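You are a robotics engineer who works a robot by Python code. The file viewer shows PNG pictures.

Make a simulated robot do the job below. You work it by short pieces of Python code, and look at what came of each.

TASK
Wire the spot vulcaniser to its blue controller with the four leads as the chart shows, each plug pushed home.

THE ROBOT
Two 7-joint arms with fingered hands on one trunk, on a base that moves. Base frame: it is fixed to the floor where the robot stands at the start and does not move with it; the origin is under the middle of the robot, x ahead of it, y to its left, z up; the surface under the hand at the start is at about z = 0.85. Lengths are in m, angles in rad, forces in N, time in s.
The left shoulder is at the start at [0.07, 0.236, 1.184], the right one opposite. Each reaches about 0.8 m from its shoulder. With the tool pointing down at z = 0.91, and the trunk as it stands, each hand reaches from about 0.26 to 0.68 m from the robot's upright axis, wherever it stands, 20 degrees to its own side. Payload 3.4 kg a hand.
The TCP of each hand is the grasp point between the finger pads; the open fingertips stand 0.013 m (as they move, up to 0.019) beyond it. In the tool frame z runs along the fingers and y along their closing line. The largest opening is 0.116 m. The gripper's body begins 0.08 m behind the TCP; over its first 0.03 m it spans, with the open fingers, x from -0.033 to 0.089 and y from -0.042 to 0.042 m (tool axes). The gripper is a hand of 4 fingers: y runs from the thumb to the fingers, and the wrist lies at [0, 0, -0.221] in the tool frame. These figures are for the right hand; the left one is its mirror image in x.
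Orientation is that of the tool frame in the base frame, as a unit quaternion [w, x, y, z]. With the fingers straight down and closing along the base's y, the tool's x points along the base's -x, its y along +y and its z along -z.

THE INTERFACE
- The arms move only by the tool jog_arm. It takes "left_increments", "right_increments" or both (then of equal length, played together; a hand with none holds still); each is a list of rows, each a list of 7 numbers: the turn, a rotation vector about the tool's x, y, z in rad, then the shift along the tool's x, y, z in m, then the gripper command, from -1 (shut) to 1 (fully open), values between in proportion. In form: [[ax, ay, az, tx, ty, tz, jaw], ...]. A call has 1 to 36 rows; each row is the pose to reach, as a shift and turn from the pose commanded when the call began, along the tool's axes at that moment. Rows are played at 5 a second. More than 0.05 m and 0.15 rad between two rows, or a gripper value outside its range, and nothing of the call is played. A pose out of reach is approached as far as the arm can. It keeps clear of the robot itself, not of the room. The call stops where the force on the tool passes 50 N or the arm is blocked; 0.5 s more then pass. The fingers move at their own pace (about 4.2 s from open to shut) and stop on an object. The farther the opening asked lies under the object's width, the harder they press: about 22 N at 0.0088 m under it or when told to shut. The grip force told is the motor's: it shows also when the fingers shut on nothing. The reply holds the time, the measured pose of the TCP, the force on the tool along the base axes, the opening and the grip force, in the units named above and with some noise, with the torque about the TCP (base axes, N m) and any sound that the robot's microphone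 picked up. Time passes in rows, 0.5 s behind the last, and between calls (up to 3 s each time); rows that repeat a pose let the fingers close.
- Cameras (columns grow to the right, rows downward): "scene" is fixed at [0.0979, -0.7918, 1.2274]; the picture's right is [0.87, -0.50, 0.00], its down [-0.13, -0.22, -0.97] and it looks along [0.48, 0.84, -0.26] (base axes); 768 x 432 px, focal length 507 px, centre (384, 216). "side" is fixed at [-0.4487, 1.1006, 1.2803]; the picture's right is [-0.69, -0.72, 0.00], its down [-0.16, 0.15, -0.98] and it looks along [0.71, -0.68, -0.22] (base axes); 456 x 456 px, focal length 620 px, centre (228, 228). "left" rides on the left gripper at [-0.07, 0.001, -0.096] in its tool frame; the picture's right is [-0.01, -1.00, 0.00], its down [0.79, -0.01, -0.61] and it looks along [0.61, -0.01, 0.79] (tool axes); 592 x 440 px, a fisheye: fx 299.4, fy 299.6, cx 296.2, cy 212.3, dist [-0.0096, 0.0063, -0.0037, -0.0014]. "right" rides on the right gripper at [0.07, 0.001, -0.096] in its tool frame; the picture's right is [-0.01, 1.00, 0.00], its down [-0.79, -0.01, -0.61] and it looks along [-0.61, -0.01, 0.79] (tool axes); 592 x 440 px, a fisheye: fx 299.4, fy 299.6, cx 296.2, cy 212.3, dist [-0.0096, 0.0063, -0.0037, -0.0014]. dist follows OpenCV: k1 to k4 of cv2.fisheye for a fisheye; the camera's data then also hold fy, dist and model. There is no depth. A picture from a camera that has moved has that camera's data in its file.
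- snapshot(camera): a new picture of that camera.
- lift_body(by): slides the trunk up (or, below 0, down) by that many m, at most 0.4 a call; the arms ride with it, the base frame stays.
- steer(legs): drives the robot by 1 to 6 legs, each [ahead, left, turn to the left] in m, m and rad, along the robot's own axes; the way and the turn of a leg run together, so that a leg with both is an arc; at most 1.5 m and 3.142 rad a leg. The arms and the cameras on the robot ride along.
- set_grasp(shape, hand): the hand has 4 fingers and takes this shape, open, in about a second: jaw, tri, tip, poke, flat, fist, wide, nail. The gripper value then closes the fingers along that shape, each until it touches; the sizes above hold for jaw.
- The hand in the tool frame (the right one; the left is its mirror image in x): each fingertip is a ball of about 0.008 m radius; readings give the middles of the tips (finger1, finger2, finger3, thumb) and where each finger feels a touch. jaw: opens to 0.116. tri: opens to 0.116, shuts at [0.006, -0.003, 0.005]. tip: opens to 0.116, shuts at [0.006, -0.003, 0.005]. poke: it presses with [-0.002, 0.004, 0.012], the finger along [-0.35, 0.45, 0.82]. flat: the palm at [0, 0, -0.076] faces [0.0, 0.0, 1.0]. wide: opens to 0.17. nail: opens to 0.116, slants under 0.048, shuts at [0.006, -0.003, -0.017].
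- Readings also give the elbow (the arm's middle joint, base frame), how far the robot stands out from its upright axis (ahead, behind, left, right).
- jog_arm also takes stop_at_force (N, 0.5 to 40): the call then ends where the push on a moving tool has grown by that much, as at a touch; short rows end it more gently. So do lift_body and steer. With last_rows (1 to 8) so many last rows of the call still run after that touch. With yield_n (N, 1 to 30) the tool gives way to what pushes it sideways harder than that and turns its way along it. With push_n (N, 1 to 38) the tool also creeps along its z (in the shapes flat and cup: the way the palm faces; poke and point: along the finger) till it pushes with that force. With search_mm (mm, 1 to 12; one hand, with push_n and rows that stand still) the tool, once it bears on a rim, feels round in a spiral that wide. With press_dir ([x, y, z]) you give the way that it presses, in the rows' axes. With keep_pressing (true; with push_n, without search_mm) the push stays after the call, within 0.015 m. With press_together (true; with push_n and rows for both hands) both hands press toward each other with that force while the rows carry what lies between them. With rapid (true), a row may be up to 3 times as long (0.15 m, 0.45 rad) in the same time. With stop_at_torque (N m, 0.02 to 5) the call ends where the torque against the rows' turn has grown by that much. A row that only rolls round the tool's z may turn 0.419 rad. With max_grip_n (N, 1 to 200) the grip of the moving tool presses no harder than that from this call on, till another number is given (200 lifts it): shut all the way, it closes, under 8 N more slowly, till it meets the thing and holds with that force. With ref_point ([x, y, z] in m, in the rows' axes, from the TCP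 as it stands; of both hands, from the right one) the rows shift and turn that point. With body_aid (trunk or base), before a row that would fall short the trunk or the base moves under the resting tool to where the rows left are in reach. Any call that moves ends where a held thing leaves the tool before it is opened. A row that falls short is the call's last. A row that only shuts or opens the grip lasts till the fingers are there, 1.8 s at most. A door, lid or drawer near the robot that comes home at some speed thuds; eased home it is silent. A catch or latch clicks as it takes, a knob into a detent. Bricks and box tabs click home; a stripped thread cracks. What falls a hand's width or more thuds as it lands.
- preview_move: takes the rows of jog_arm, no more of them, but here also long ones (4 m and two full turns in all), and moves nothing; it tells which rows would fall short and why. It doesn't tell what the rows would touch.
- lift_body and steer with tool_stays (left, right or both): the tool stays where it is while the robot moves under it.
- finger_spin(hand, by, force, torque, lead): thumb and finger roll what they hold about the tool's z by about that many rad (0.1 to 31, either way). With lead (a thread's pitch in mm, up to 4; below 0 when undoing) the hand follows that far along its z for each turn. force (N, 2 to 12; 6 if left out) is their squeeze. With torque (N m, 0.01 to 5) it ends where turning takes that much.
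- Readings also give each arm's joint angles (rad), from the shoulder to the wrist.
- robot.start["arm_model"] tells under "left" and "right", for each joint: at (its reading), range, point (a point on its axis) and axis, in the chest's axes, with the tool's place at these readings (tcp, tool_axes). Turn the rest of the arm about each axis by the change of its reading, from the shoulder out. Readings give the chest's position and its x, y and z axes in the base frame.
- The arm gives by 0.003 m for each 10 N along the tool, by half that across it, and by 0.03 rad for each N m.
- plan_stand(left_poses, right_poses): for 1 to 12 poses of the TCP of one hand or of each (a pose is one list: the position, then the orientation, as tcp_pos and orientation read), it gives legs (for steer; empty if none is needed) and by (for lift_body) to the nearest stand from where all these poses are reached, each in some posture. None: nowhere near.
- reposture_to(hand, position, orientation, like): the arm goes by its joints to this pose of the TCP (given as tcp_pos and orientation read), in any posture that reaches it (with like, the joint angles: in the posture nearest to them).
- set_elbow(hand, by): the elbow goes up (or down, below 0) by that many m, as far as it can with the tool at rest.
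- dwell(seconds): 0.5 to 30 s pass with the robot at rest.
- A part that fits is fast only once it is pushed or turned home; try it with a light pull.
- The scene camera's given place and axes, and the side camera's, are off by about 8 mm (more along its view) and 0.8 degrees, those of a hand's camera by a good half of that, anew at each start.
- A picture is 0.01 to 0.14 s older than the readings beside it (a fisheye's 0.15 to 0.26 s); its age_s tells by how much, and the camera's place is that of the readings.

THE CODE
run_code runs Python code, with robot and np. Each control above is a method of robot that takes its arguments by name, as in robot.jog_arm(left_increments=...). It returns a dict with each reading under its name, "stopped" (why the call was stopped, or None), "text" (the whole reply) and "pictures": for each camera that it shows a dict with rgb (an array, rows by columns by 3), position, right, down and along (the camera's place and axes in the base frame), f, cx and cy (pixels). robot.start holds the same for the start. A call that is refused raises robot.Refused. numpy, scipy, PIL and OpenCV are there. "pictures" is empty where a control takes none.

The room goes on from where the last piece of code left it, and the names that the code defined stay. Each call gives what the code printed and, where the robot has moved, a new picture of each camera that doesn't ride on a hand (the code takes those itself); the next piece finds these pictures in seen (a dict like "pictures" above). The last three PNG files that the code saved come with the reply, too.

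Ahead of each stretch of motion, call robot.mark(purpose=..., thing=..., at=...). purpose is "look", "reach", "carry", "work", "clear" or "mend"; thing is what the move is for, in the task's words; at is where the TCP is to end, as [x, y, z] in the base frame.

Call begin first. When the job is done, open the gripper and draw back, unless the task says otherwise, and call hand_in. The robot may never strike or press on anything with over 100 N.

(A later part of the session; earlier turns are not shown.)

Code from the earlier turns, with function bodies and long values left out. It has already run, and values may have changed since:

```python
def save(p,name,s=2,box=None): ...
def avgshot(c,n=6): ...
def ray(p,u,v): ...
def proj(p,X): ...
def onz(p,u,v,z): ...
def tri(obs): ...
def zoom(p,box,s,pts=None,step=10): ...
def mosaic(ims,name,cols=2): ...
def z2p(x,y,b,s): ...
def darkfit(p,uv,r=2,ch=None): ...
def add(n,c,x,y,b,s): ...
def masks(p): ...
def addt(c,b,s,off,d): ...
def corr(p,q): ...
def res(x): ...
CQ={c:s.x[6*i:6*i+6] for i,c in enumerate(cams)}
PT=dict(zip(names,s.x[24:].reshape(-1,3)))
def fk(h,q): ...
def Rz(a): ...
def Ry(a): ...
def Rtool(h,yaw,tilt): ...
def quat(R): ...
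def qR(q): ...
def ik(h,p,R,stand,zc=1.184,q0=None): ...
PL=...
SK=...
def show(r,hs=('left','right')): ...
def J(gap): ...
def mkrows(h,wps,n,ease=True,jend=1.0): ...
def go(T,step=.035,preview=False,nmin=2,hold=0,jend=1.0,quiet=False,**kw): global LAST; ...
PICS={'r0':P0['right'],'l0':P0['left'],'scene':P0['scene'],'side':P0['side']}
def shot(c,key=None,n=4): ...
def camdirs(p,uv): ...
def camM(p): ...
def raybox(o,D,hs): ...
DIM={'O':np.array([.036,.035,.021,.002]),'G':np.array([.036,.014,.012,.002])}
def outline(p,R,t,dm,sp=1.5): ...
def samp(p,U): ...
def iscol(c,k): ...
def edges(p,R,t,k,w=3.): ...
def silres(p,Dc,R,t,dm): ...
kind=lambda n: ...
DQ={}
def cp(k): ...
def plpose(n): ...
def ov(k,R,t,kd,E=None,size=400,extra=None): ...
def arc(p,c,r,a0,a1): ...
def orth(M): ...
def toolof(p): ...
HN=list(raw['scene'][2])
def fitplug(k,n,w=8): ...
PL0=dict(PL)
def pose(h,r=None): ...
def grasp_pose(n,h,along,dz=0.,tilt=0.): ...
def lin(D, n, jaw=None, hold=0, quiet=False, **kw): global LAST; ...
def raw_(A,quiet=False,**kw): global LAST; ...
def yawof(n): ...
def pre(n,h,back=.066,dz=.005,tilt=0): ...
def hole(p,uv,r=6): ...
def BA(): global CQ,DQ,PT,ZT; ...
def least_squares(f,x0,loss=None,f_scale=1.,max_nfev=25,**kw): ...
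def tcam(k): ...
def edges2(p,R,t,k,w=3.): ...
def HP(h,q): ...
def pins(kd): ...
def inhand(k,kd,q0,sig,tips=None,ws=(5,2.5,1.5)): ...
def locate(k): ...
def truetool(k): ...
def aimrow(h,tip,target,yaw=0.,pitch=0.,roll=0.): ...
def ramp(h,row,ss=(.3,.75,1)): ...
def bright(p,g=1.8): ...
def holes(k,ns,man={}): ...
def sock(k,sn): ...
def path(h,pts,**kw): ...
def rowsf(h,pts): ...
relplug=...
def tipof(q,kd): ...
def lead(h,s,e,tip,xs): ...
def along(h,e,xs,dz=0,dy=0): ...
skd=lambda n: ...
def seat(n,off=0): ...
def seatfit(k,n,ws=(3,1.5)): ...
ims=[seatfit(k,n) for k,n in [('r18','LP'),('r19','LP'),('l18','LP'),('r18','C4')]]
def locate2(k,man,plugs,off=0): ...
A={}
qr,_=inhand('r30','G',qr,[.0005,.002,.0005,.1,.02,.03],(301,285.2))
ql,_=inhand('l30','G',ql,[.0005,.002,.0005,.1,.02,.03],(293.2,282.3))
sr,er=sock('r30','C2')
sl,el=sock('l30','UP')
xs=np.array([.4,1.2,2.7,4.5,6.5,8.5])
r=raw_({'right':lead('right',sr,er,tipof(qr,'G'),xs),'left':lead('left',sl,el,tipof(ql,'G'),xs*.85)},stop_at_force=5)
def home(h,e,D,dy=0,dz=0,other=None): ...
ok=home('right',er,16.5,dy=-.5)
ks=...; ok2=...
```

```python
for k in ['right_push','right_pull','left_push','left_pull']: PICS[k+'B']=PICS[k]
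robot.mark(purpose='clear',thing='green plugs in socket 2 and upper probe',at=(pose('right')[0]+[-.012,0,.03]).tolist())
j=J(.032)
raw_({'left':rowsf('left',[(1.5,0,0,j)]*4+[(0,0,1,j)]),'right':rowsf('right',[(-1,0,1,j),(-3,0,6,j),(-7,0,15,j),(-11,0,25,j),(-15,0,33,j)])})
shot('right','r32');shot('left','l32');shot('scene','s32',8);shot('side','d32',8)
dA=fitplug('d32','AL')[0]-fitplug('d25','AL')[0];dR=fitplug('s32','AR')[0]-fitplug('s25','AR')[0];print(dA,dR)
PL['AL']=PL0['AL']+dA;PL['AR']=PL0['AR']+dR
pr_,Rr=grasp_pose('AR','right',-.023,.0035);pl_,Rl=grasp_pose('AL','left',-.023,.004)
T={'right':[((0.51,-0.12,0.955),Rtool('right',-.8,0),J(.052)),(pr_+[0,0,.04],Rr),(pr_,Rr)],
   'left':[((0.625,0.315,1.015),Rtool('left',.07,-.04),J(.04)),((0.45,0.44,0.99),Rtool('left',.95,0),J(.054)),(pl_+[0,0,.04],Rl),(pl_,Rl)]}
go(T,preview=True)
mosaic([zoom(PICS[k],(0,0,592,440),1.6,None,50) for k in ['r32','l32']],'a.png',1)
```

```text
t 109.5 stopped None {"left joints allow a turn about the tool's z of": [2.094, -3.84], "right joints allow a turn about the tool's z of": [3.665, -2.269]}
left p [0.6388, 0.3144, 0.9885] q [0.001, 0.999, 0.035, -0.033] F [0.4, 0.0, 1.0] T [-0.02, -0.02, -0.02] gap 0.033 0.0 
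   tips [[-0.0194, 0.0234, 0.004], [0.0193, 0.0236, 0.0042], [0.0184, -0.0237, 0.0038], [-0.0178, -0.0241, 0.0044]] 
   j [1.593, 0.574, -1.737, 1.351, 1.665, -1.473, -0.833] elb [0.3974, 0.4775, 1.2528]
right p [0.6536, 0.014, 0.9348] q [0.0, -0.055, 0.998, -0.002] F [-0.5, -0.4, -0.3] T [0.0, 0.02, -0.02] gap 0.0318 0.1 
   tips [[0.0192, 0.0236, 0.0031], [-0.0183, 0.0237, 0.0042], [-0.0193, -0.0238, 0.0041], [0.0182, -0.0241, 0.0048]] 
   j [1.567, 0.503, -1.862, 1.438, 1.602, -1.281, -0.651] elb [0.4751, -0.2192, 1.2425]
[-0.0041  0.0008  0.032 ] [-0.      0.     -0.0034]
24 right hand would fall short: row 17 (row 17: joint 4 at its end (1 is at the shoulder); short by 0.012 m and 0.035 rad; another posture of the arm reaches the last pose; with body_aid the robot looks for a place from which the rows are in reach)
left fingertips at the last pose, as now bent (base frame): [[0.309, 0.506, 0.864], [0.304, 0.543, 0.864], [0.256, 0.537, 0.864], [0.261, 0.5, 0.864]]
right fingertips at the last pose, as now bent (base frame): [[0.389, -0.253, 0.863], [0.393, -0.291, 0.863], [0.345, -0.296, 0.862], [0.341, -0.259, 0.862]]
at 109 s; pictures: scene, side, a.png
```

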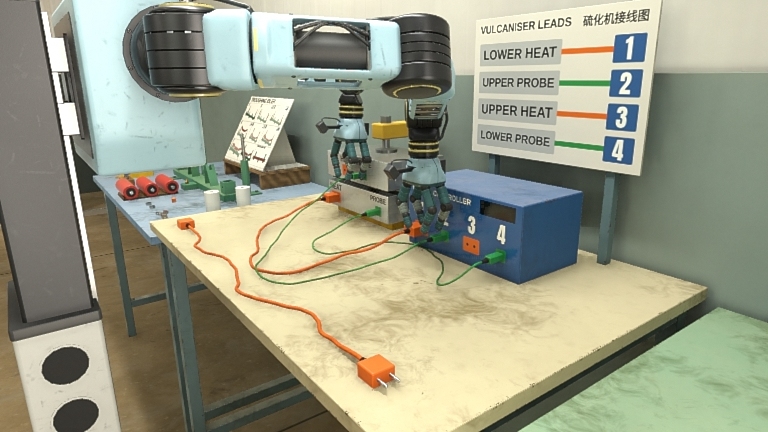

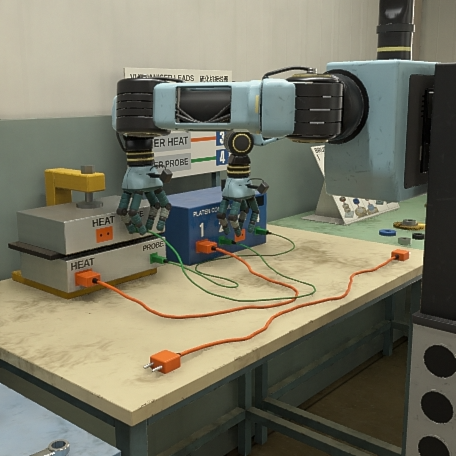

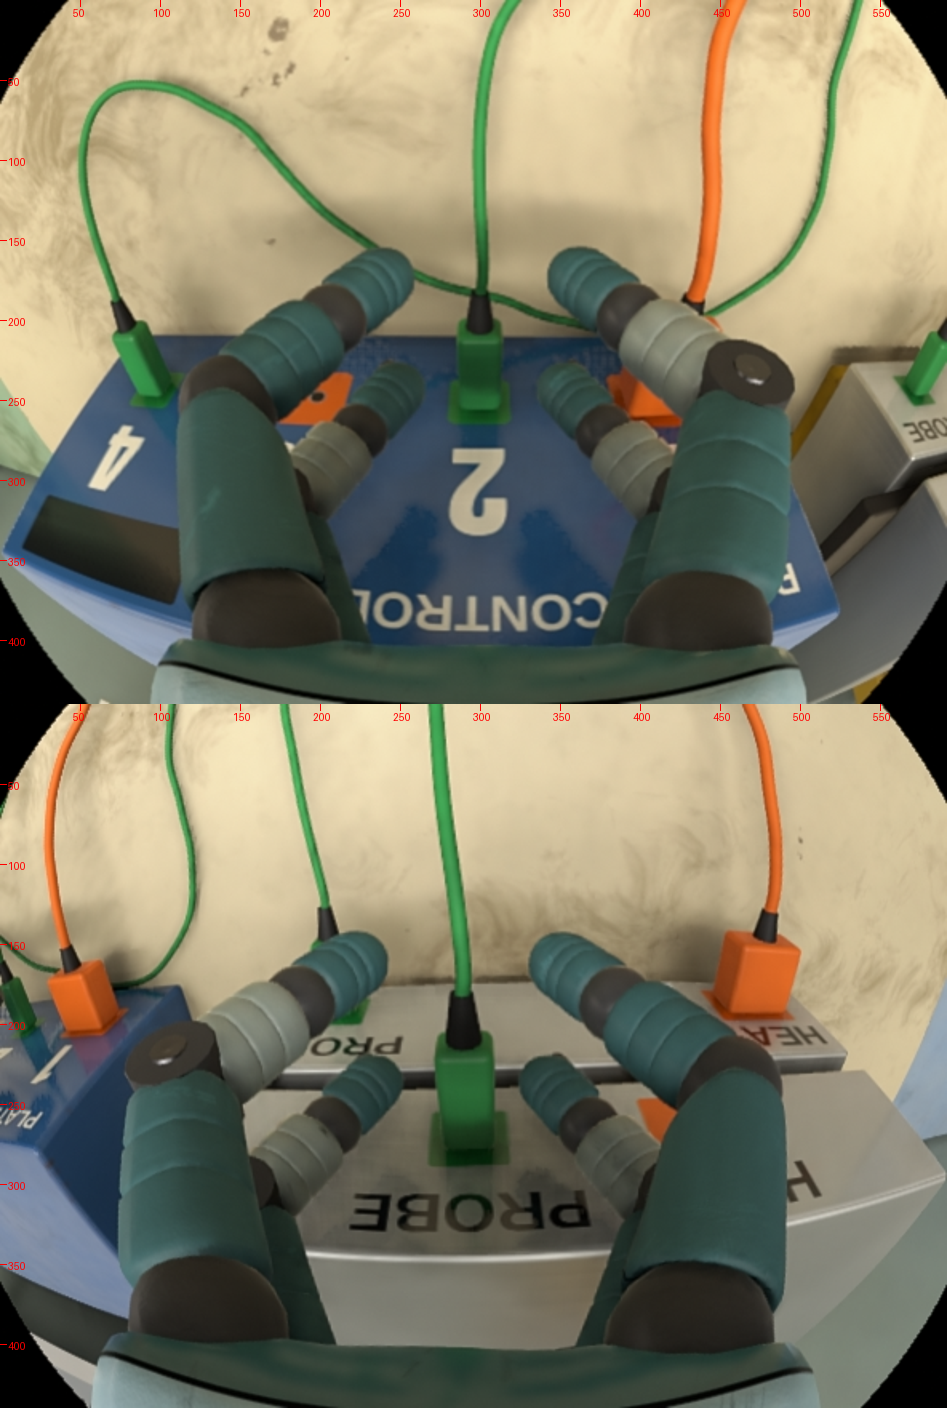

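```python
ax=Rz(PL['AR'][2])[:,0]
def reachable(T,step=.038):
    n=min(36,max(2,int(np.ceil(max(mkrows(h,w,None) for h,w in T.items())/step/.75))))
    t=robot.preview_move(**{h+'_increments':mkrows(h,w,n) for h,w in T.items()})['text'].split('\n')[0];print(t);return t.startswith('every row')
for a in [.015,.025]:
    T['right']=[((0.52,-0.17,0.935),Rtool('right',-.8,0),J(.052)),(pr_+ax*a+[0,0,.034],Rr),(pr_,Rr)]
    if reachable(T):
        robot.mark(purpose='reach',thing='near orange lead, its two plugs',at=pr_.tolist())
        go(T,step=.038);shot('right','r33');shot('left','l33')
        (qr,i1),(ql,i2)=relplug('r33','AR'),relplug('l33','AL');mosaic([i1,i2],'a.png');break
```

```text
every row is in reach
t 115.1 stopped None {"left joints allow a turn about the tool's z of": [3.491, -2.793], "right joints allow a turn about the tool's z of": [2.793, -3.665]}
right p [0.3674, -0.2746, 0.8672] q [0.002, 0.669, 0.743, 0.003] F [0.4, 0.3, 0.3] T [0.0, 0.01, -0.02] gap 0.0513 0.2 
   tips [[0.0189, 0.0328, 0.0043], [-0.0191, 0.0334, 0.0037], [-0.0183, -0.0335, 0.0049], [0.0181, -0.0341, 0.0048]] 
   j [1.438, 2.004, -2.182, 2.398, 1.023, -1.051, 0.518] elb [0.1427, -0.4039, 1.2522]
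left p [0.2837, 0.5207, 0.8686] q [0.001, 0.658, 0.753, 0.004] F [-0.5, -0.3, 0.5] T [-0.02, 0.0, -0.05] gap 0.0529 0.1 
   tips [[-0.0188, 0.0351, 0.0045], [0.0197, 0.0338, 0.004], [0.0184, -0.0354, 0.0043], [-0.0184, -0.0341, 0.0041]] 
   j [1.464, 2.082, -2.169, 2.353, 1.073, -1.056, 0.424] elb [0.0273, 0.567, 1.252]
r33 q [ 0.0216  0.0001 -0.0066  0.0003  0.0042 -0.0053] sd [0.0001 0.     0.0001 0.0036 0.0043 0.0027] rms 0.64 tip [ 0.0566  0.0001 -0.0068]
l33 q [ 0.0227 -0.0004 -0.0077 -0.0249  0.0049  0.0048] sd [0.0001 0.     0.0001 0.0033 0.0029 0.0027] rms 0.31 tip [ 0.0577 -0.0013 -0.0079]
at 115 s; pictures: scene, side, a.png
```

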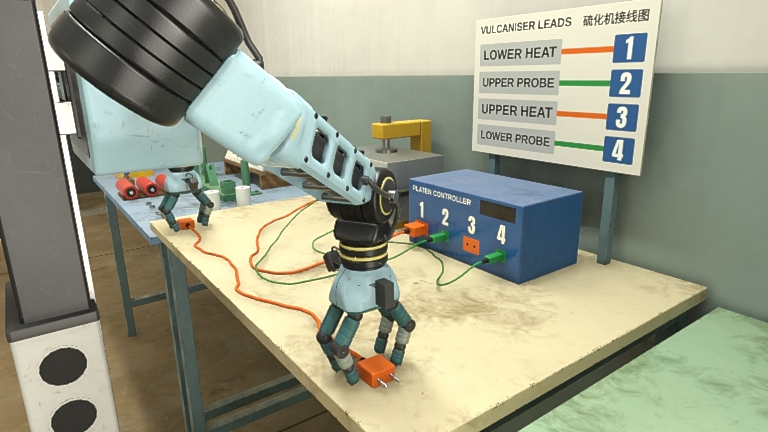

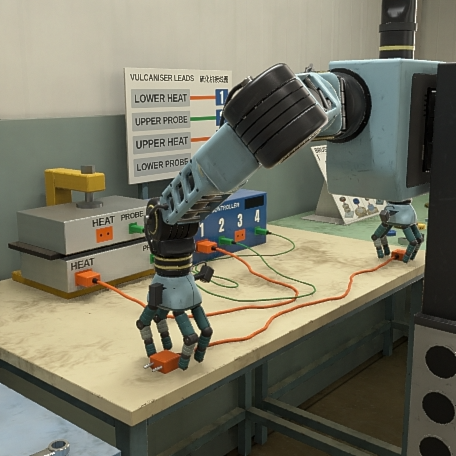

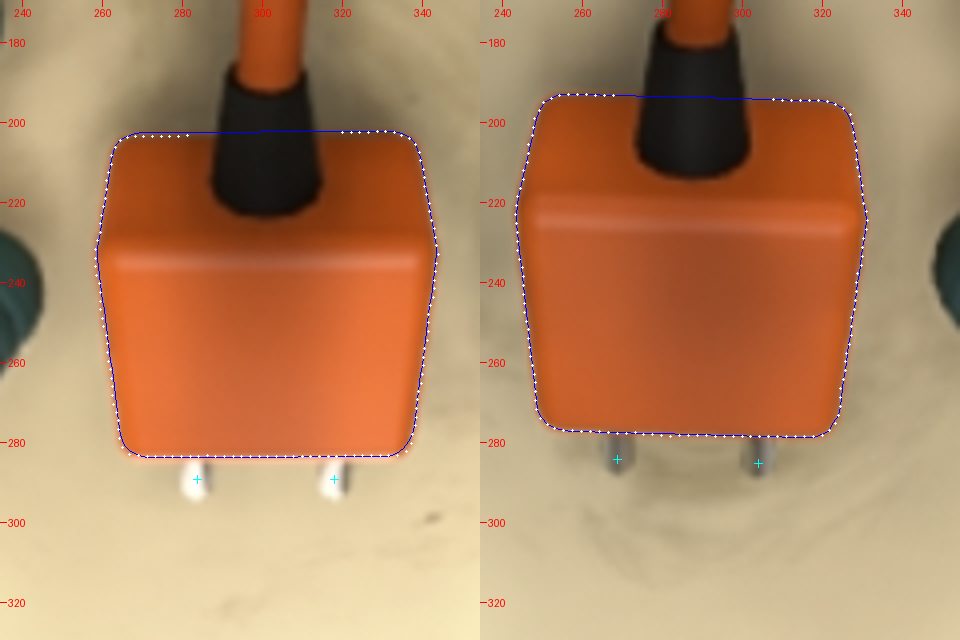

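```python
rl=aimrow('left',[.0237,0,-.005],ql[:3],yaw=ql[3]);rr=aimrow('right',[.0237,0,-.005],qr[:3],yaw=qr[3])
r=raw_({'left':[[*rl,-1]]*5,'right':[[*rr,-1]]*5})
shot('right','r34');shot('left','l34')
qr,i1=inhand('r34','O',[.0237,0,-.005,0,0,0],[.002,.002,.001,.1,.05,.03]);ql,i2=inhand('l34','O',[.0237,0,-.005,0,0,0],[.002,.002,.001,.1,.05,.03]);ims=[i1,i2]
T={'right':[((0.39,-0.272,0.895),Rtool('right',-1.3,0)),((0.55,-0.10,0.915),Rtool('right',-.15,0)),pre('C3','right',.072,.004)],
   'left':[((0.305,0.52,0.90),Rtool('left',1.55,0)),((0.5,0.42,0.975),Rtool('left',.35,0)),pre('UH','left',.072,.004)]}
if min(r['left_finger_force'],r['right_finger_force'])>15 and not r['stopped'] and reachable(T):
    robot.mark(purpose='carry',thing='orange lead to socket 3 and upper heat',at=T['right'][-1][0].tolist())
    go(T,step=.038)
    shot('right','r35');shot('left','l35')
    mosaic([zoom(PICS[k],(0,0,592,440),1.6,proj(cp(k),np.array([PT[n] for n in HN])),50) for k in ['r35','l35']],'a.png',1)
    mosaic([zoom(bright(PICS[k],1.4),(245,270,345,335),12) for k in ['r35','l35']],'b.png',1)
    qr,i1=inhand('r35','O',qr,[.001,.002,.001,.1,.05,.03]);ql,i2=inhand('l35','O',ql,[.001,.002,.001,.1,.05,.03]);ims+=[i1,i2]
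mosaic(ims,'c.png')
```

```text
t 116.7 stopped None {'left_mean force': [-0.14, -0.09, -0.23], 'right_mean force': [-0.26, 0.07, -0.01], "left joints allow a turn about the tool's z of": [3.491, -2.967], "right joints allow a turn about the tool's z of": [2.618, -3.665]}
left p [0.2821, 0.5206, 0.8652] q [-0.001, 0.668, 0.745, 0.002] F [0.7, -0.9, -0.8] T [0.01, 0.0, 0.01] gap 0.02 0.1 
   tips [[-0.0187, 0.0178, 0.0045], [0.0193, 0.0261, 0.0055], [0.0193, -0.0247, 0.0055], [-0.0173, -0.0124, 0.0041]] 
   j [1.477, 2.073, -2.192, 2.344, 1.061, -1.051, 0.407] elb [0.0295, 0.5722, 1.2486]
right p [0.3678, -0.2708, 0.865] q [0.002, 0.669, 0.743, 0.003] F [0.4, 0.2, 0.1] T [0.03, 0.0, 0.01] gap 0.0165 0.1 
   tips [[0.0193, 0.0123, 0.0048], [-0.0192, 0.0254, 0.0045], [-0.019, -0.0247, 0.0044], [0.0177, -0.0111, 0.005]] 
   j [1.438, 1.995, -2.189, 2.402, 1.012, -1.049, 0.534] elb [0.1458, -0.4069, 1.254]
r34 q [ 0.0238  0.0005 -0.0042 -0.0006  0.0597 -0.011 ] sd [0.0002 0.     0.0002 0.0064 0.011  0.008 ] rms 0.44 tip [ 0.0587  0.0004 -0.0063]
l34 q [ 0.0234 -0.0006 -0.0035  0.1233  0.0066 -0.0002] sd [0.0002 0.     0.0002 0.0054 0.0128 0.0074] rms 0.57 tip [ 0.0581  0.0037 -0.0038]
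at 117 s; pictures: scene, side, c.png
```

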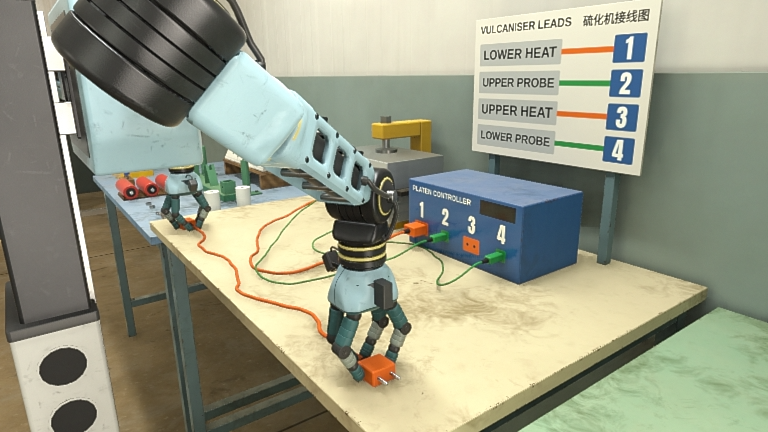

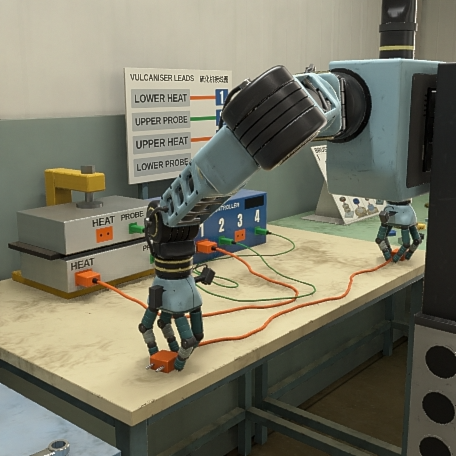

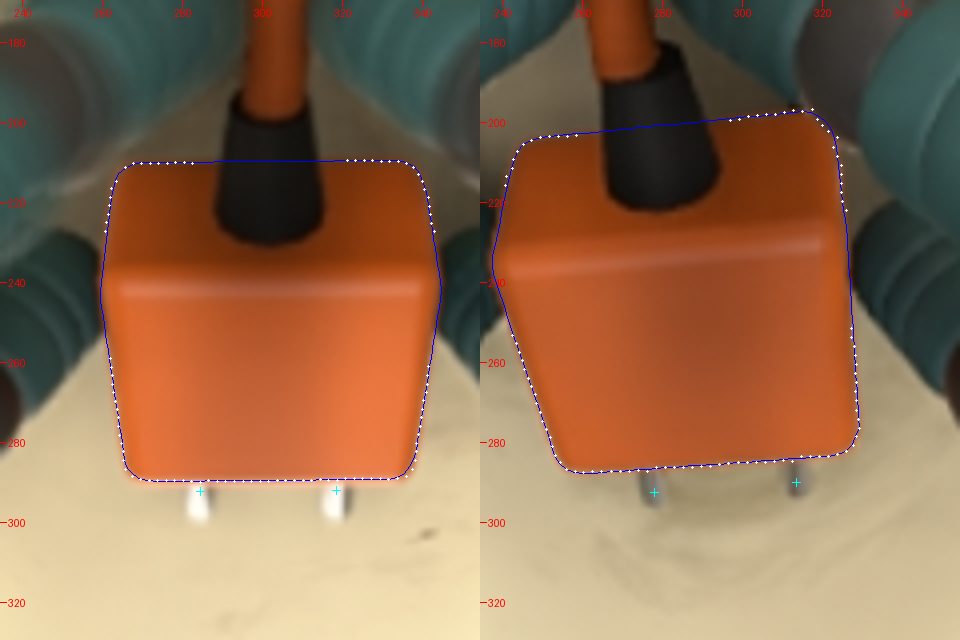

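```python
LAST=robot.dwell(seconds=.5);show(LAST)
shot('right','r34');shot('left','l34')
qr,i1=inhand('r34','O',[.0237,0,-.005,0,0,0],[.002,.002,.001,.1,.05,.03]);ql,i2=inhand('l34','O',[.0237,0,-.005,0.05,0,0],[.002,.002,.001,.1,.05,.03],ws=(8,3,1.5));mosaic([i1,i2],'a.png')
mosaic([zoom(PICS[k],(150,0,450,340),2.5,step=50) for k in ['r34','l34']],'b.png');reachable(T)
```

```text
t 117.9 stopped None {'left_mean force': [0.46, 0.21, 0.08], 'left_touch': [None, [0.0182, 0.0204, 0.0041], [0.0192, -0.0161, 0.0041], None], 'right_mean force': [0.07, -0.1, 0.39], 'right_touch': [None, [-0.0192, 0.0191, 0.0034], [-0.0194, -0.017, 0.0048], None]}
left p [0.2821, 0.5207, 0.8651] q [-0.001, 0.668, 0.745, 0.002] F [0.1, 0.4, -1.0] T [0.01, 0.01, 0.02] gap 0.0093 20.5 
   tips [[-0.019, 0.0158, 0.0035], [0.0188, 0.0244, 0.0038], [0.0193, -0.0211, 0.004], [-0.0186, -0.0026, 0.0035]] 
   j [1.477, 2.073, -2.194, 2.344, 1.063, -1.051, 0.407] elb [0.0295, 0.5722, 1.2486]
right p [0.3678, -0.2707, 0.8651] q [0.002, 0.669, 0.743, 0.003] F [0.2, -0.3, 0.3] T [0.0, 0.02, 0.01] gap 0.0078 22.0 
   tips [[0.0187, 0.0107, 0.0049], [-0.0185, 0.0229, 0.0039], [-0.0192, -0.0225, 0.0038], [0.0173, -0.0079, 0.0061]] 
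   j [1.438, 1.995, -2.189, 2.402, 1.014, -1.049, 0.534] elb [0.1458, -0.4069, 1.254]
r34 q [ 0.0236  0.0005 -0.0032 -0.0044  0.0067  0.0078] sd [0.0003 0.0001 0.0003 0.0075 0.015  0.0092] rms 0.53 tip [ 0.0586  0.0003 -0.0035]
l34 q [ 0.0234 -0.0013 -0.0033  0.1582 -0.0057  0.0179] sd [0.0003 0.0001 0.0004 0.0138 0.0255 0.0129] rms 0.43 tip [ 0.058   0.0042 -0.0031]
every row is in reach
at 118 s; pictures: scene, side, a.png, b.png
```

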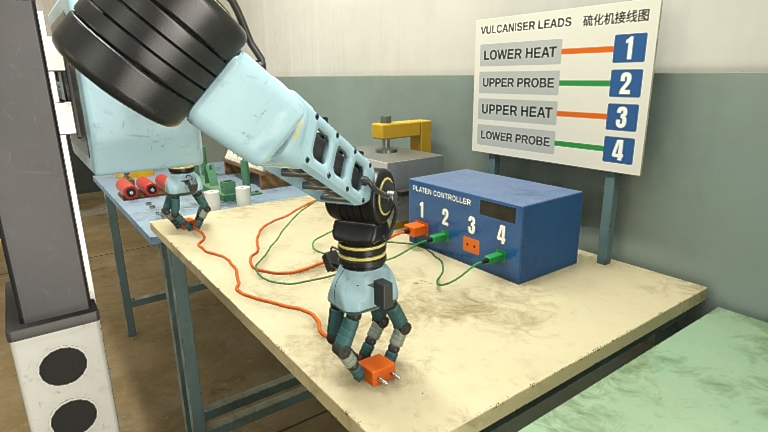

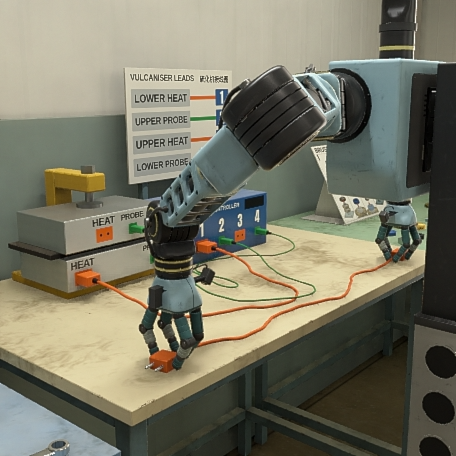

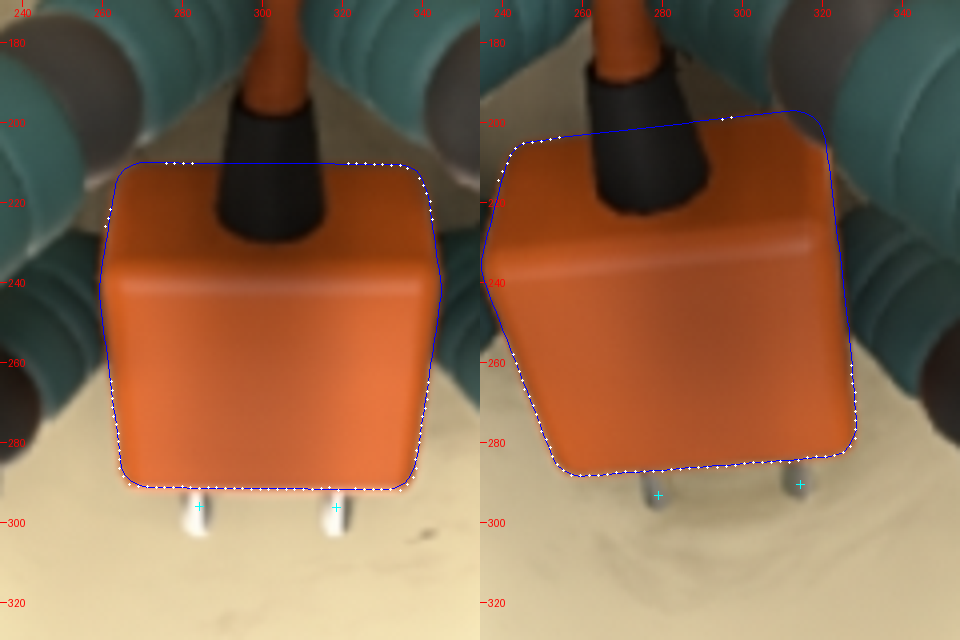

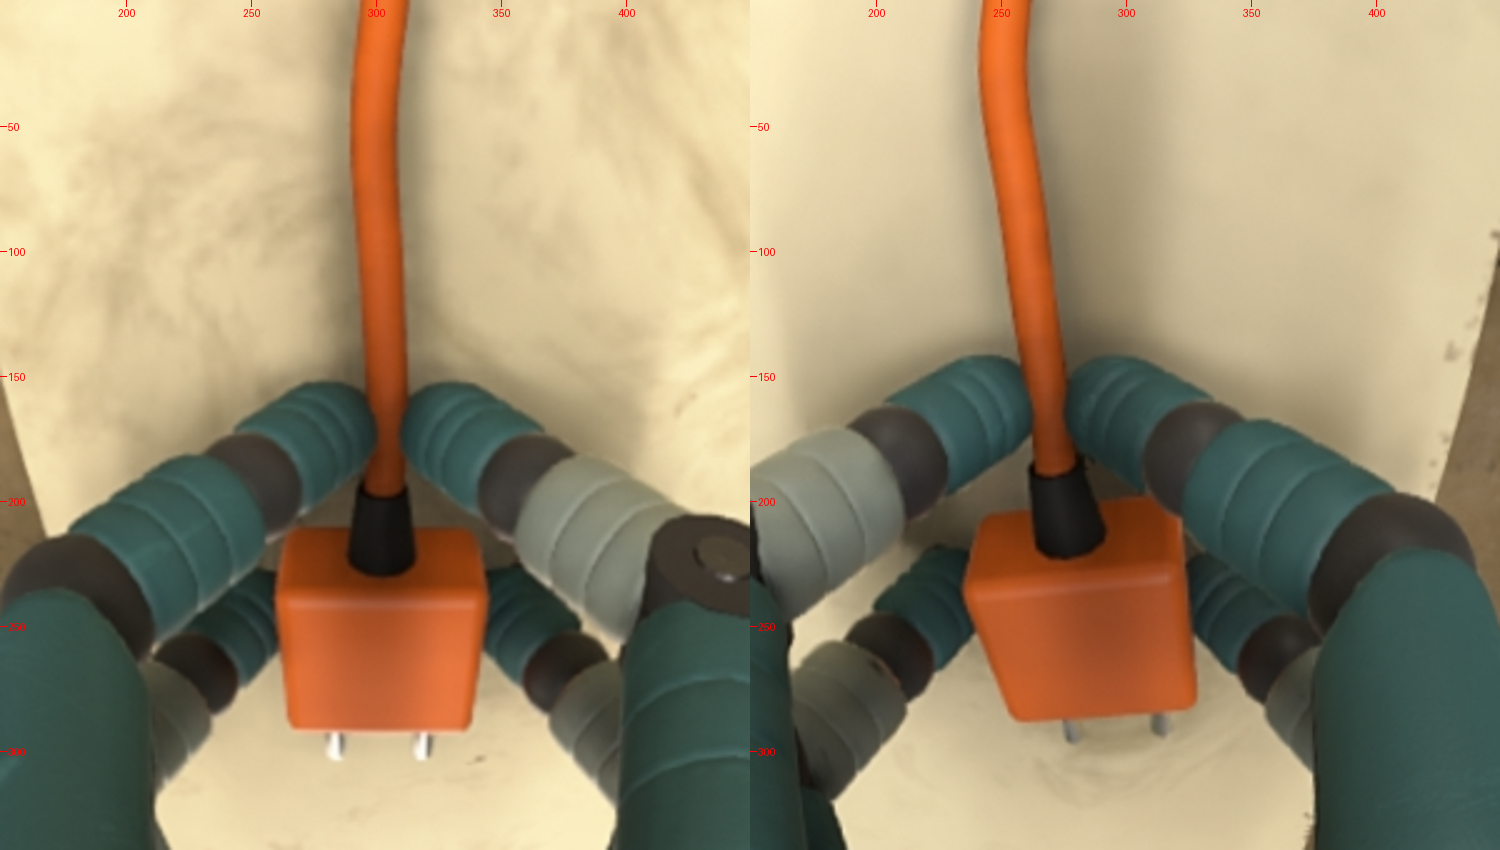

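```python
robot.mark(purpose='mend',thing="orange lead's left plug, held askew",at=pose('left')[0].tolist())
raw_({'left':rowsf('left',[(0,0,0,J(.046))]*4)},quiet=True)
shot('left','l36');q,i1=inhand('l36','O',ql,[.002,.002,.001,.1,.01,.01],ws=(8,3,1.5));print(LAST['left_fingertips'])
rl=aimrow('left',[.0237,0,q[2]],q[:3],yaw=q[3])
raw_({'left':[[*(rl*.5),J(.046)],[*rl,J(.046)],[*rl,J(.046)]]+[[*rl,J(.024)]]*4})
raw_({'left':rowsf('left',[(0,0,0,-1)]*3)})
shot('left','l37');ql,i2=inhand('l37','O',[.0237,0,-.004,0,0,0],[.002,.002,.001,.1,.05,.03],ws=(8,3,1.5));mosaic([i1,i2],'a.png')
```

```text
l36 q [ 0.0234  0.0003 -0.0036  0.1002 -0.0028  0.0043] sd [0.0001 0.     0.0001 0.0037 0.0072 0.0052] rms 0.37 tip [ 0.0583  0.0038 -0.0035]
[[-0.0187, 0.0312, 0.0054], [0.0194, 0.0314, 0.0058], [0.0197, -0.0306, 0.0042], [-0.0189, -0.0315, 0.0052]]
t 122.1 stopped stopped in row 7 (left hand): the held thing left the tool; the commanded pose is now the measured one {'left_mean force': [0.0, 0.11, 0.22], 'left_touch': [None, [0.0193, 0.0181, 0.007], [0.0185, -0.017, 0.0066], None], 'right_mean force': [0.02, 0.01, 0.05], 'right_touch': [None, [-0.0193, 0.0194, 0.0036], [-0.02, -0.0171, 0.004], None], "left joints allow a turn about the tool's z of": [3.665, -2.793], 'stopped in row 7 (left hand)': 'the held thing left the tool; the commanded pose is now the measured one'}
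left p [0.2861, 0.5223, 0.8641] q [0.001, 0.629, 0.777, 0.002] F [0.6, -0.4, 2.2] T [0.05, -0.01, 0.01] gap 0.0249 0.1 
   tips [[-0.0188, 0.0193, 0.0047], [0.0191, 0.0245, 0.006], [0.0191, -0.0234, 0.0062], [-0.0193, -0.0198, 0.0057]] 
   j [1.489, 2.066, -2.197, 2.34, 1.065, -1.059, 0.506] elb [0.0314, 0.5716, 1.2466]
t 124.1 stopped None {'left_mean force': [0.01, 0.04, 0.99], 'left_touch': [None, [0.0176, 0.0177, 0.005], [0.0183, -0.0179, 0.005], None], 'right_mean force': [0.03, 0.08, 0.15], 'right_touch': [None, [-0.0189, 0.0188, 0.0042], [-0.0189, -0.0164, 0.0036], None], "left joints allow a turn about the tool's z of": [3.665, -2.793]}
left p [0.2864, 0.5223, 0.8642] q [0.001, 0.629, 0.777, 0.002] F [0.8, 1.4, 0.3] T [0.0, 0.0, -0.02] gap 0.0086 22.1 
   tips [[-0.0189, 0.0089, 0.0046], [0.0187, 0.023, 0.0039], [0.0189, -0.0227, 0.0047], [-0.0188, -0.0096, 0.0062]] 
   j [1.489, 2.066, -2.196, 2.339, 1.066, -1.059, 0.506] elb [0.0314, 0.5716, 1.2466]
l37 q [ 0.023   0.0001 -0.0023  0.0167 -0.0331 -0.0093] sd [0.0002 0.     0.0003 0.0069 0.0162 0.0089] rms 0.52 tip [ 0.058   0.0007 -0.0011]
at 124 s; pictures: scene, side, a.png
```

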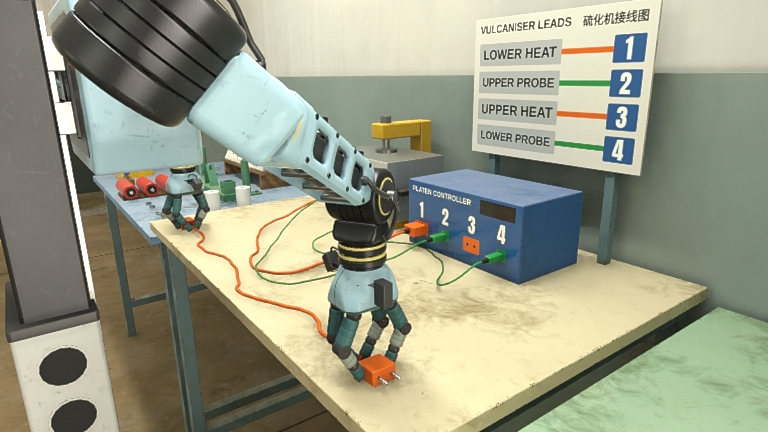

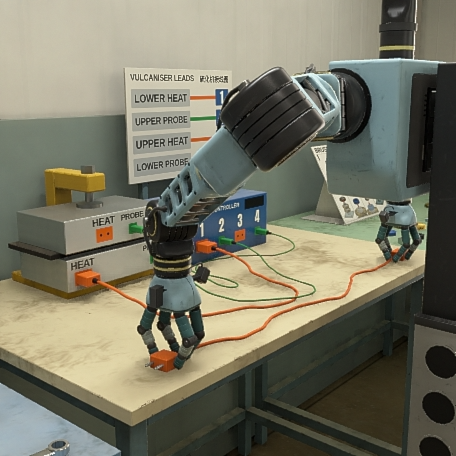

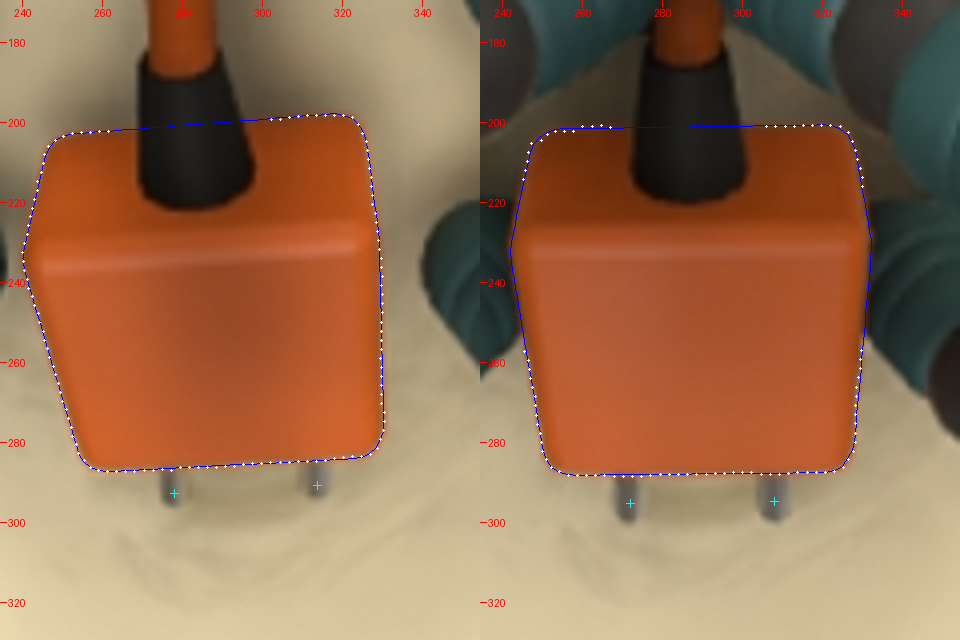

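```python
T['right'][-1]=pre('C3','right',.072,.003,-.02);T['left'][-1]=pre('UH','left',.072,.004,-.04)
if reachable(T):
    robot.mark(purpose='carry',thing='orange lead to socket 3 and upper heat',at=T['right'][-1][0].tolist())
    go(T,step=.038)
    shot('right','r38');shot('left','l38')
    mosaic([zoom(PICS[k],(0,0,592,440),1.6,proj(cp(k),np.array([PT[n] for n in HN])),50) for k in ['r38','l38']],'a.png',1)
    mosaic([zoom(bright(PICS[k],1.4),(245,270,345,335),12) for k in ['r38','l38']],'b.png',1)
    qr,i1=inhand('r38','O',qr,[.001,.002,.001,.1,.05,.03]);ql,i2=inhand('l38','O',ql,[.001,.002,.001,.1,.05,.03]);mosaic([i1,i2],'c.png')
```

```text
every row is in reach
t 129.3 stopped None {'left_touch': [None, [0.0177, 0.0182, 0.0049], [0.0188, -0.0185, 0.0058], None], 'right_touch': [None, [-0.0187, 0.0188, 0.0038], [-0.0183, -0.0168, 0.0036], None], "left joints allow a turn about the tool's z of": [2.094, -3.84], "right joints allow a turn about the tool's z of": [3.665, -2.094]}
right p [0.6478, -0.0657, 0.8983] q [-0.008, -0.05, 0.999, 0.002] F [-0.7, 0.4, 0.5] T [-0.02, -0.02, 0.02] gap 0.0079 22.2 
   tips [[0.0187, 0.0107, 0.0049], [-0.0185, 0.0229, 0.0039], [-0.0192, -0.0225, 0.0038], [0.0185, -0.0076, 0.0059]] 
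   j [1.496, 0.709, -1.883, 1.503, 1.548, -1.213, -0.768] elb [0.4515, -0.2709, 1.2309]
left p [0.5999, 0.3921, 0.9847] q [0.002, 0.998, 0.053, -0.018] F [0.6, 0.2, -0.6] T [0.03, 0.0, -0.03] gap 0.0084 22.1 
   tips [[-0.0189, 0.0089, 0.0046], [0.0187, 0.023, 0.0039], [0.0189, -0.0227, 0.0047], [-0.0188, -0.0096, 0.0062]] 
   j [1.621, 0.869, -1.78, 1.587, 1.627, -1.424, -0.857] elb [0.3446, 0.5422, 1.2587]
r38 q [ 0.0246  0.0005 -0.004  -0.0062 -0.0608 -0.0014] sd [0.0002 0.0001 0.0003 0.0078 0.018  0.0098] rms 0.53 tip [ 0.0595  0.0002 -0.0019]
l38 q [ 0.0233  0.0003 -0.0028  0.0151 -0.0469 -0.0028] sd [0.0002 0.0001 0.0003 0.0077 0.0181 0.0095] rms 0.81 tip [ 0.0583  0.0008 -0.0012]
at 129 s; pictures: scene, side, a.png, b.png, c.png
```

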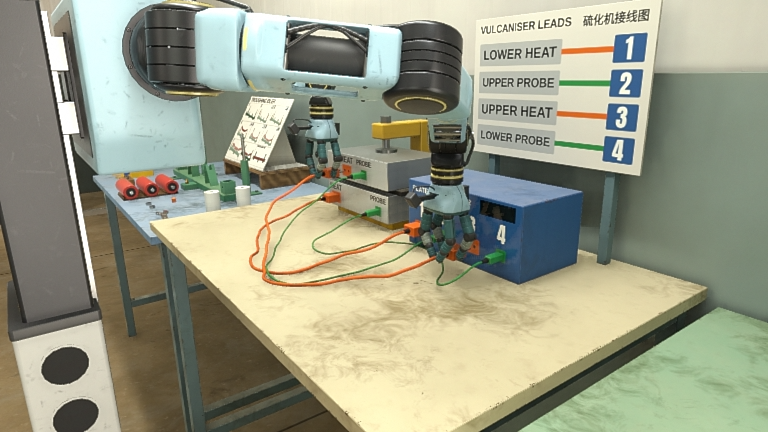

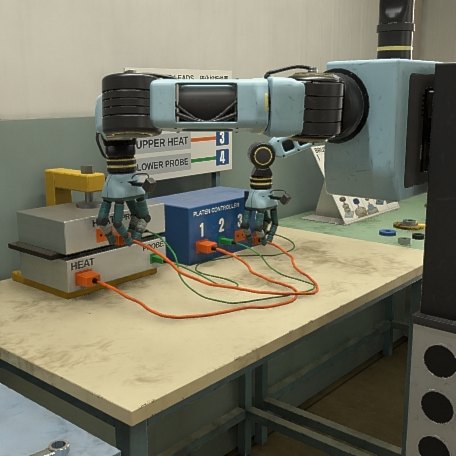

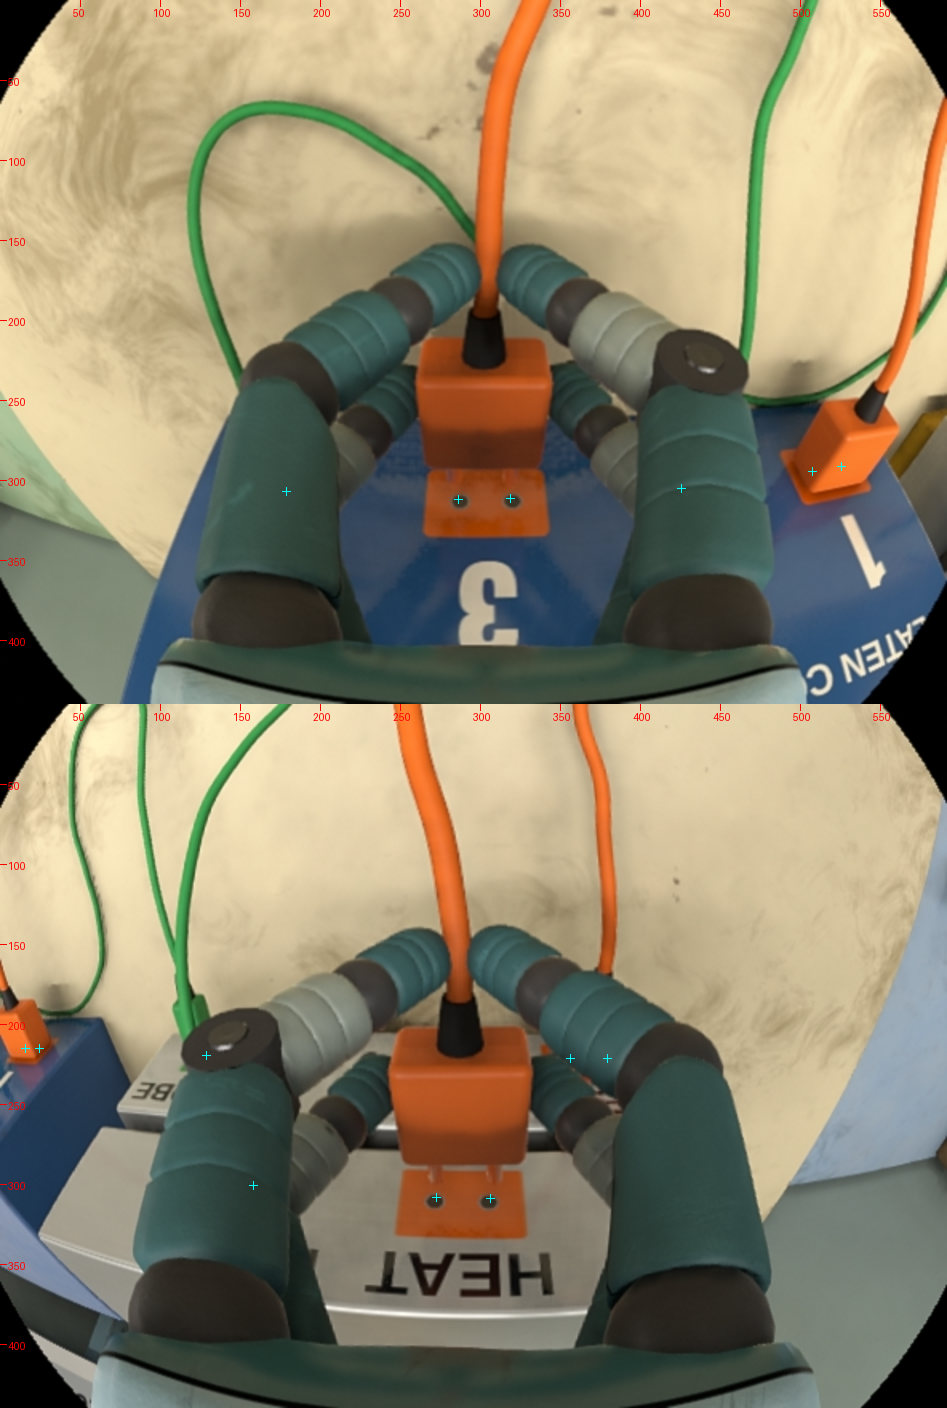

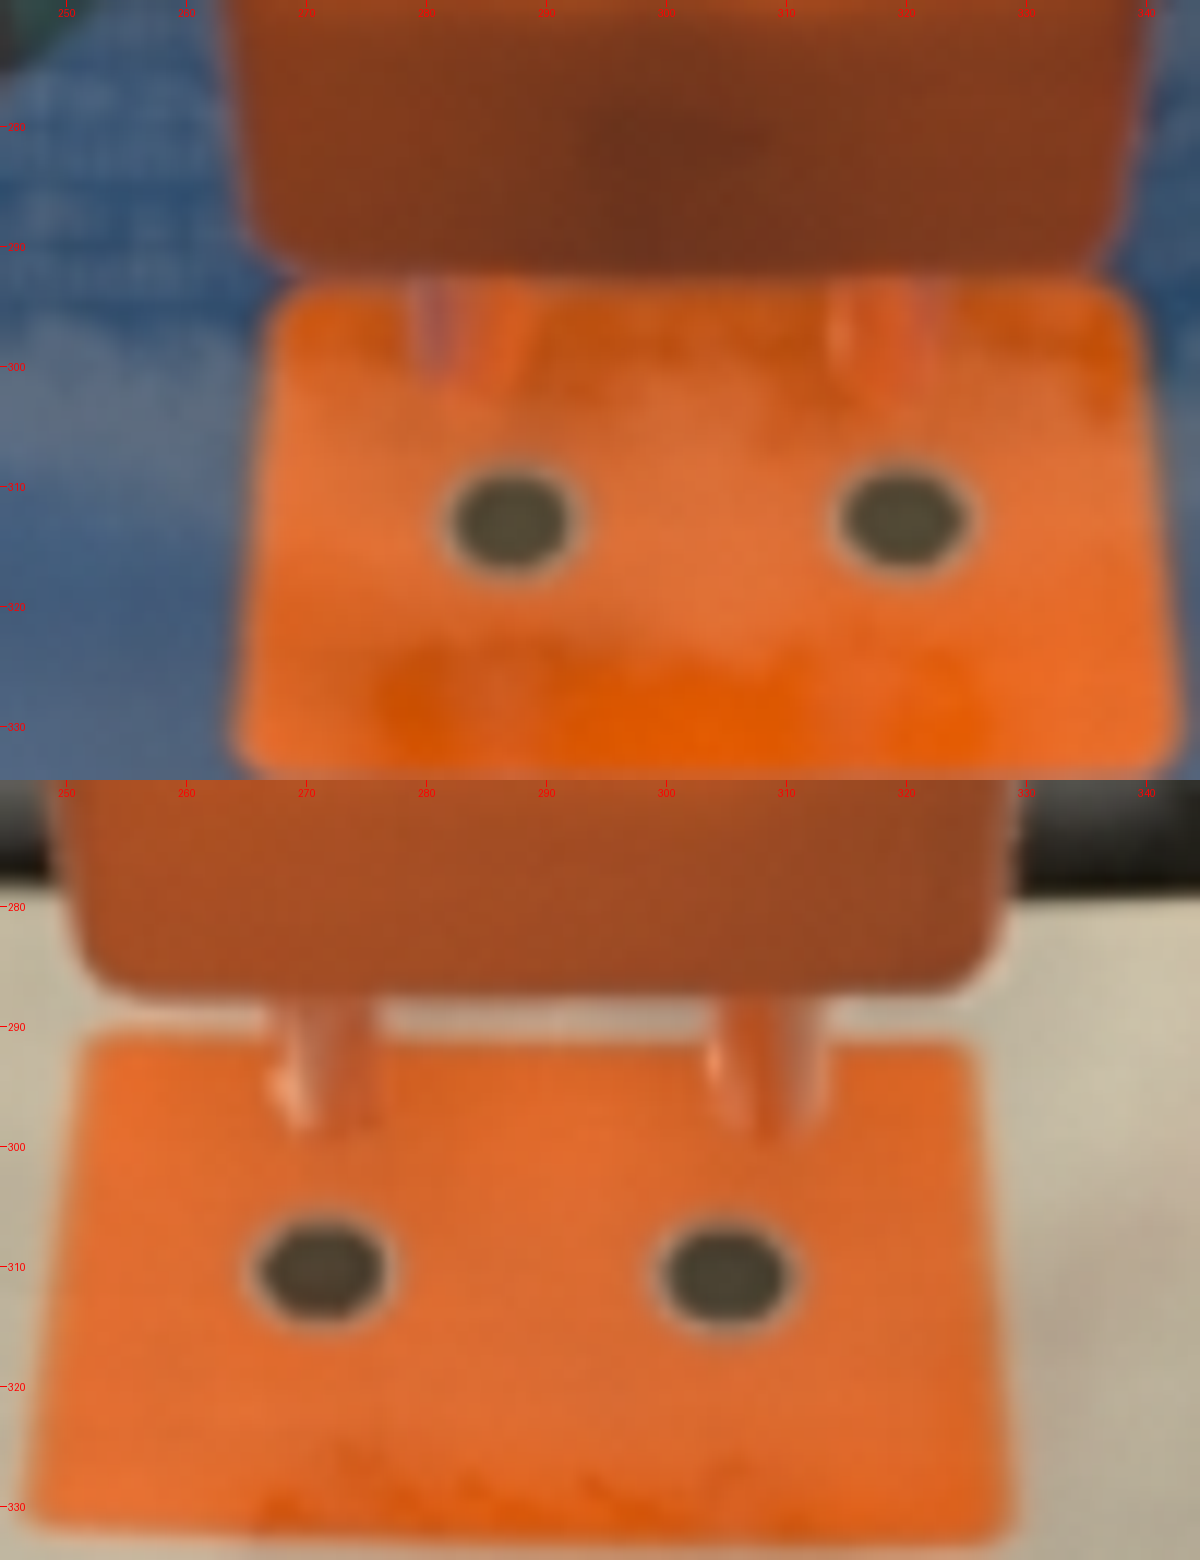

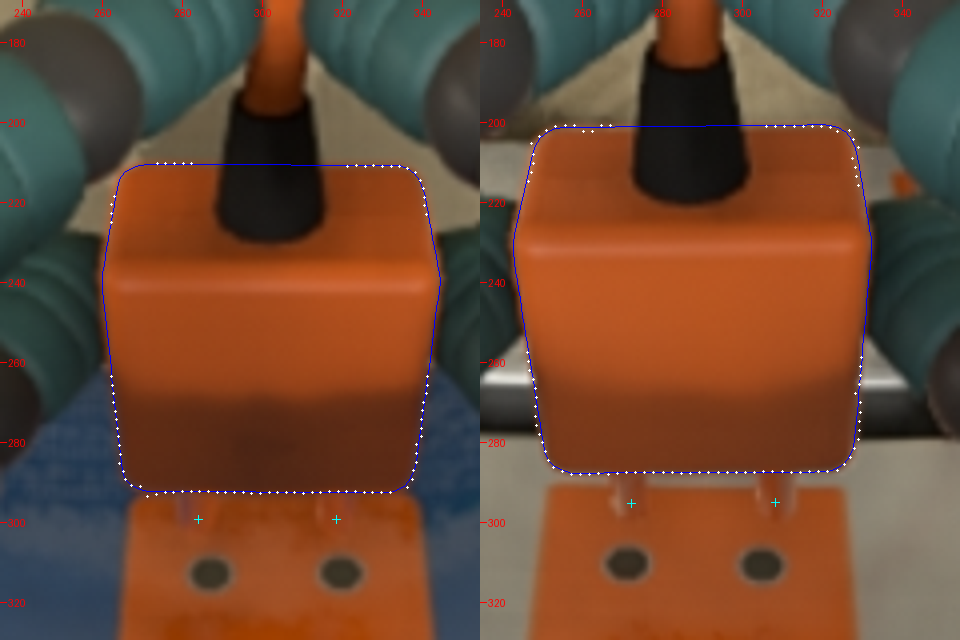

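```python
locate2('r38',{'C3a':None,'C3b':None},['C1'],.0004);locate2('l38',{'UHa':None,'UHb':None},['C1'],.0004)
qr,_=inhand('r38','O',qr,[.0005,.002,.0005,.1,.02,.03],[(318.5,299.3),(283.6,299.3)])
ql,_=inhand('l38','O',[.0237,0,-.003,0,-.05,0],[.0005,.002,.0005,.1,.02,.03],[(308.5,295.3),(271.8,295.4)])
A={}
for h,k,q,sn in [('right','r38',qr,'C3'),('left','l38',ql,'UH')]:
    s,e=sock(k,sn);A[h]=ramp(h,aimrow(h,tipof(q,'O'),s-[.0052,0,0],yaw=e[0]-q[3],pitch=min(.015,e[1]-q[4]),roll=e[2]-q[5]))
robot.mark(purpose='carry',thing='orange plugs to socket 3 and upper heat',at=pre('C3','right',.065,.003)[0].tolist())
raw_(A)
shot('right','r39');shot('left','l39')
mosaic([zoom(bright(PICS[k],1.4),(245,275,345,325),12) for k in ['r39','l39']],'b.png',1)
```

```text
r38 dq [-0.0008 -0.001  -0.0004  0.0001 -0.     -0.0024] rms 0.30
l38 dq [ 0.0007 -0.0014  0.      0.0006 -0.0003 -0.0003] rms 0.29
r38 q [ 0.0246  0.0005 -0.0041 -0.0094 -0.0609 -0.0045] sd [0.0002 0.0001 0.0002 0.0032 0.0076 0.0063] rms 0.51 tip [ 0.0595  0.0001 -0.0019]
l38 q [ 0.0234  0.0003 -0.0029  0.0137 -0.0508 -0.0036] sd [0.0002 0.0001 0.0002 0.0033 0.0075 0.0061] rms 0.82 tip [ 0.0583  0.0007 -0.0012]
socket [ 0.0723  0.0015 -0.0012] ypr [-0.0006 -0.013  -0.0034]
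socket [ 0.0733 -0.0005 -0.0014] ypr [-0.0017 -0.0401  0.0031]
t 130.4 stopped None {'left_touch': [None, [0.0181, 0.0181, 0.0052], [0.0189, -0.0184, 0.0056], None], 'right_touch': [None, [-0.0189, 0.0186, 0.0039], [-0.0188, -0.0166, 0.0041], None], "left joints allow a turn about the tool's z of": [2.094, -3.84], "right joints allow a turn about the tool's z of": [3.84, -2.094]}
right p [0.6551, -0.0624, 0.9002] q [-0.015, -0.054, 0.998, 0.0] F [-0.3, -0.1, -0.5] T [0.0, 0.0, -0.05] gap 0.0079 21.2 
   tips [[0.0187, 0.0107, 0.0049], [-0.0185, 0.0229, 0.0039], [-0.0192, -0.0225, 0.0038], [0.0185, -0.0076, 0.0059]] 
   j [1.494, 0.677, -1.873, 1.452, 1.571, -1.236, -0.801] elb [0.4555, -0.2647, 1.2282]
left p [0.6098, 0.3924, 0.9852] q [-0.001, 0.999, 0.043, -0.027] F [0.3, 1.0, -0.6] T [0.0, -0.03, 0.02] gap 0.0084 22.5 
   tips [[-0.0189, 0.0089, 0.0046], [0.0187, 0.023, 0.0039], [0.0189, -0.0227, 0.0047], [-0.0188, -0.0096, 0.0062]] 
   j [1.616, 0.833, -1.775, 1.527, 1.637, -1.443, -0.899] elb [0.3511, 0.5357, 1.2578]
at 130 s; pictures: scene, side, b.png
```

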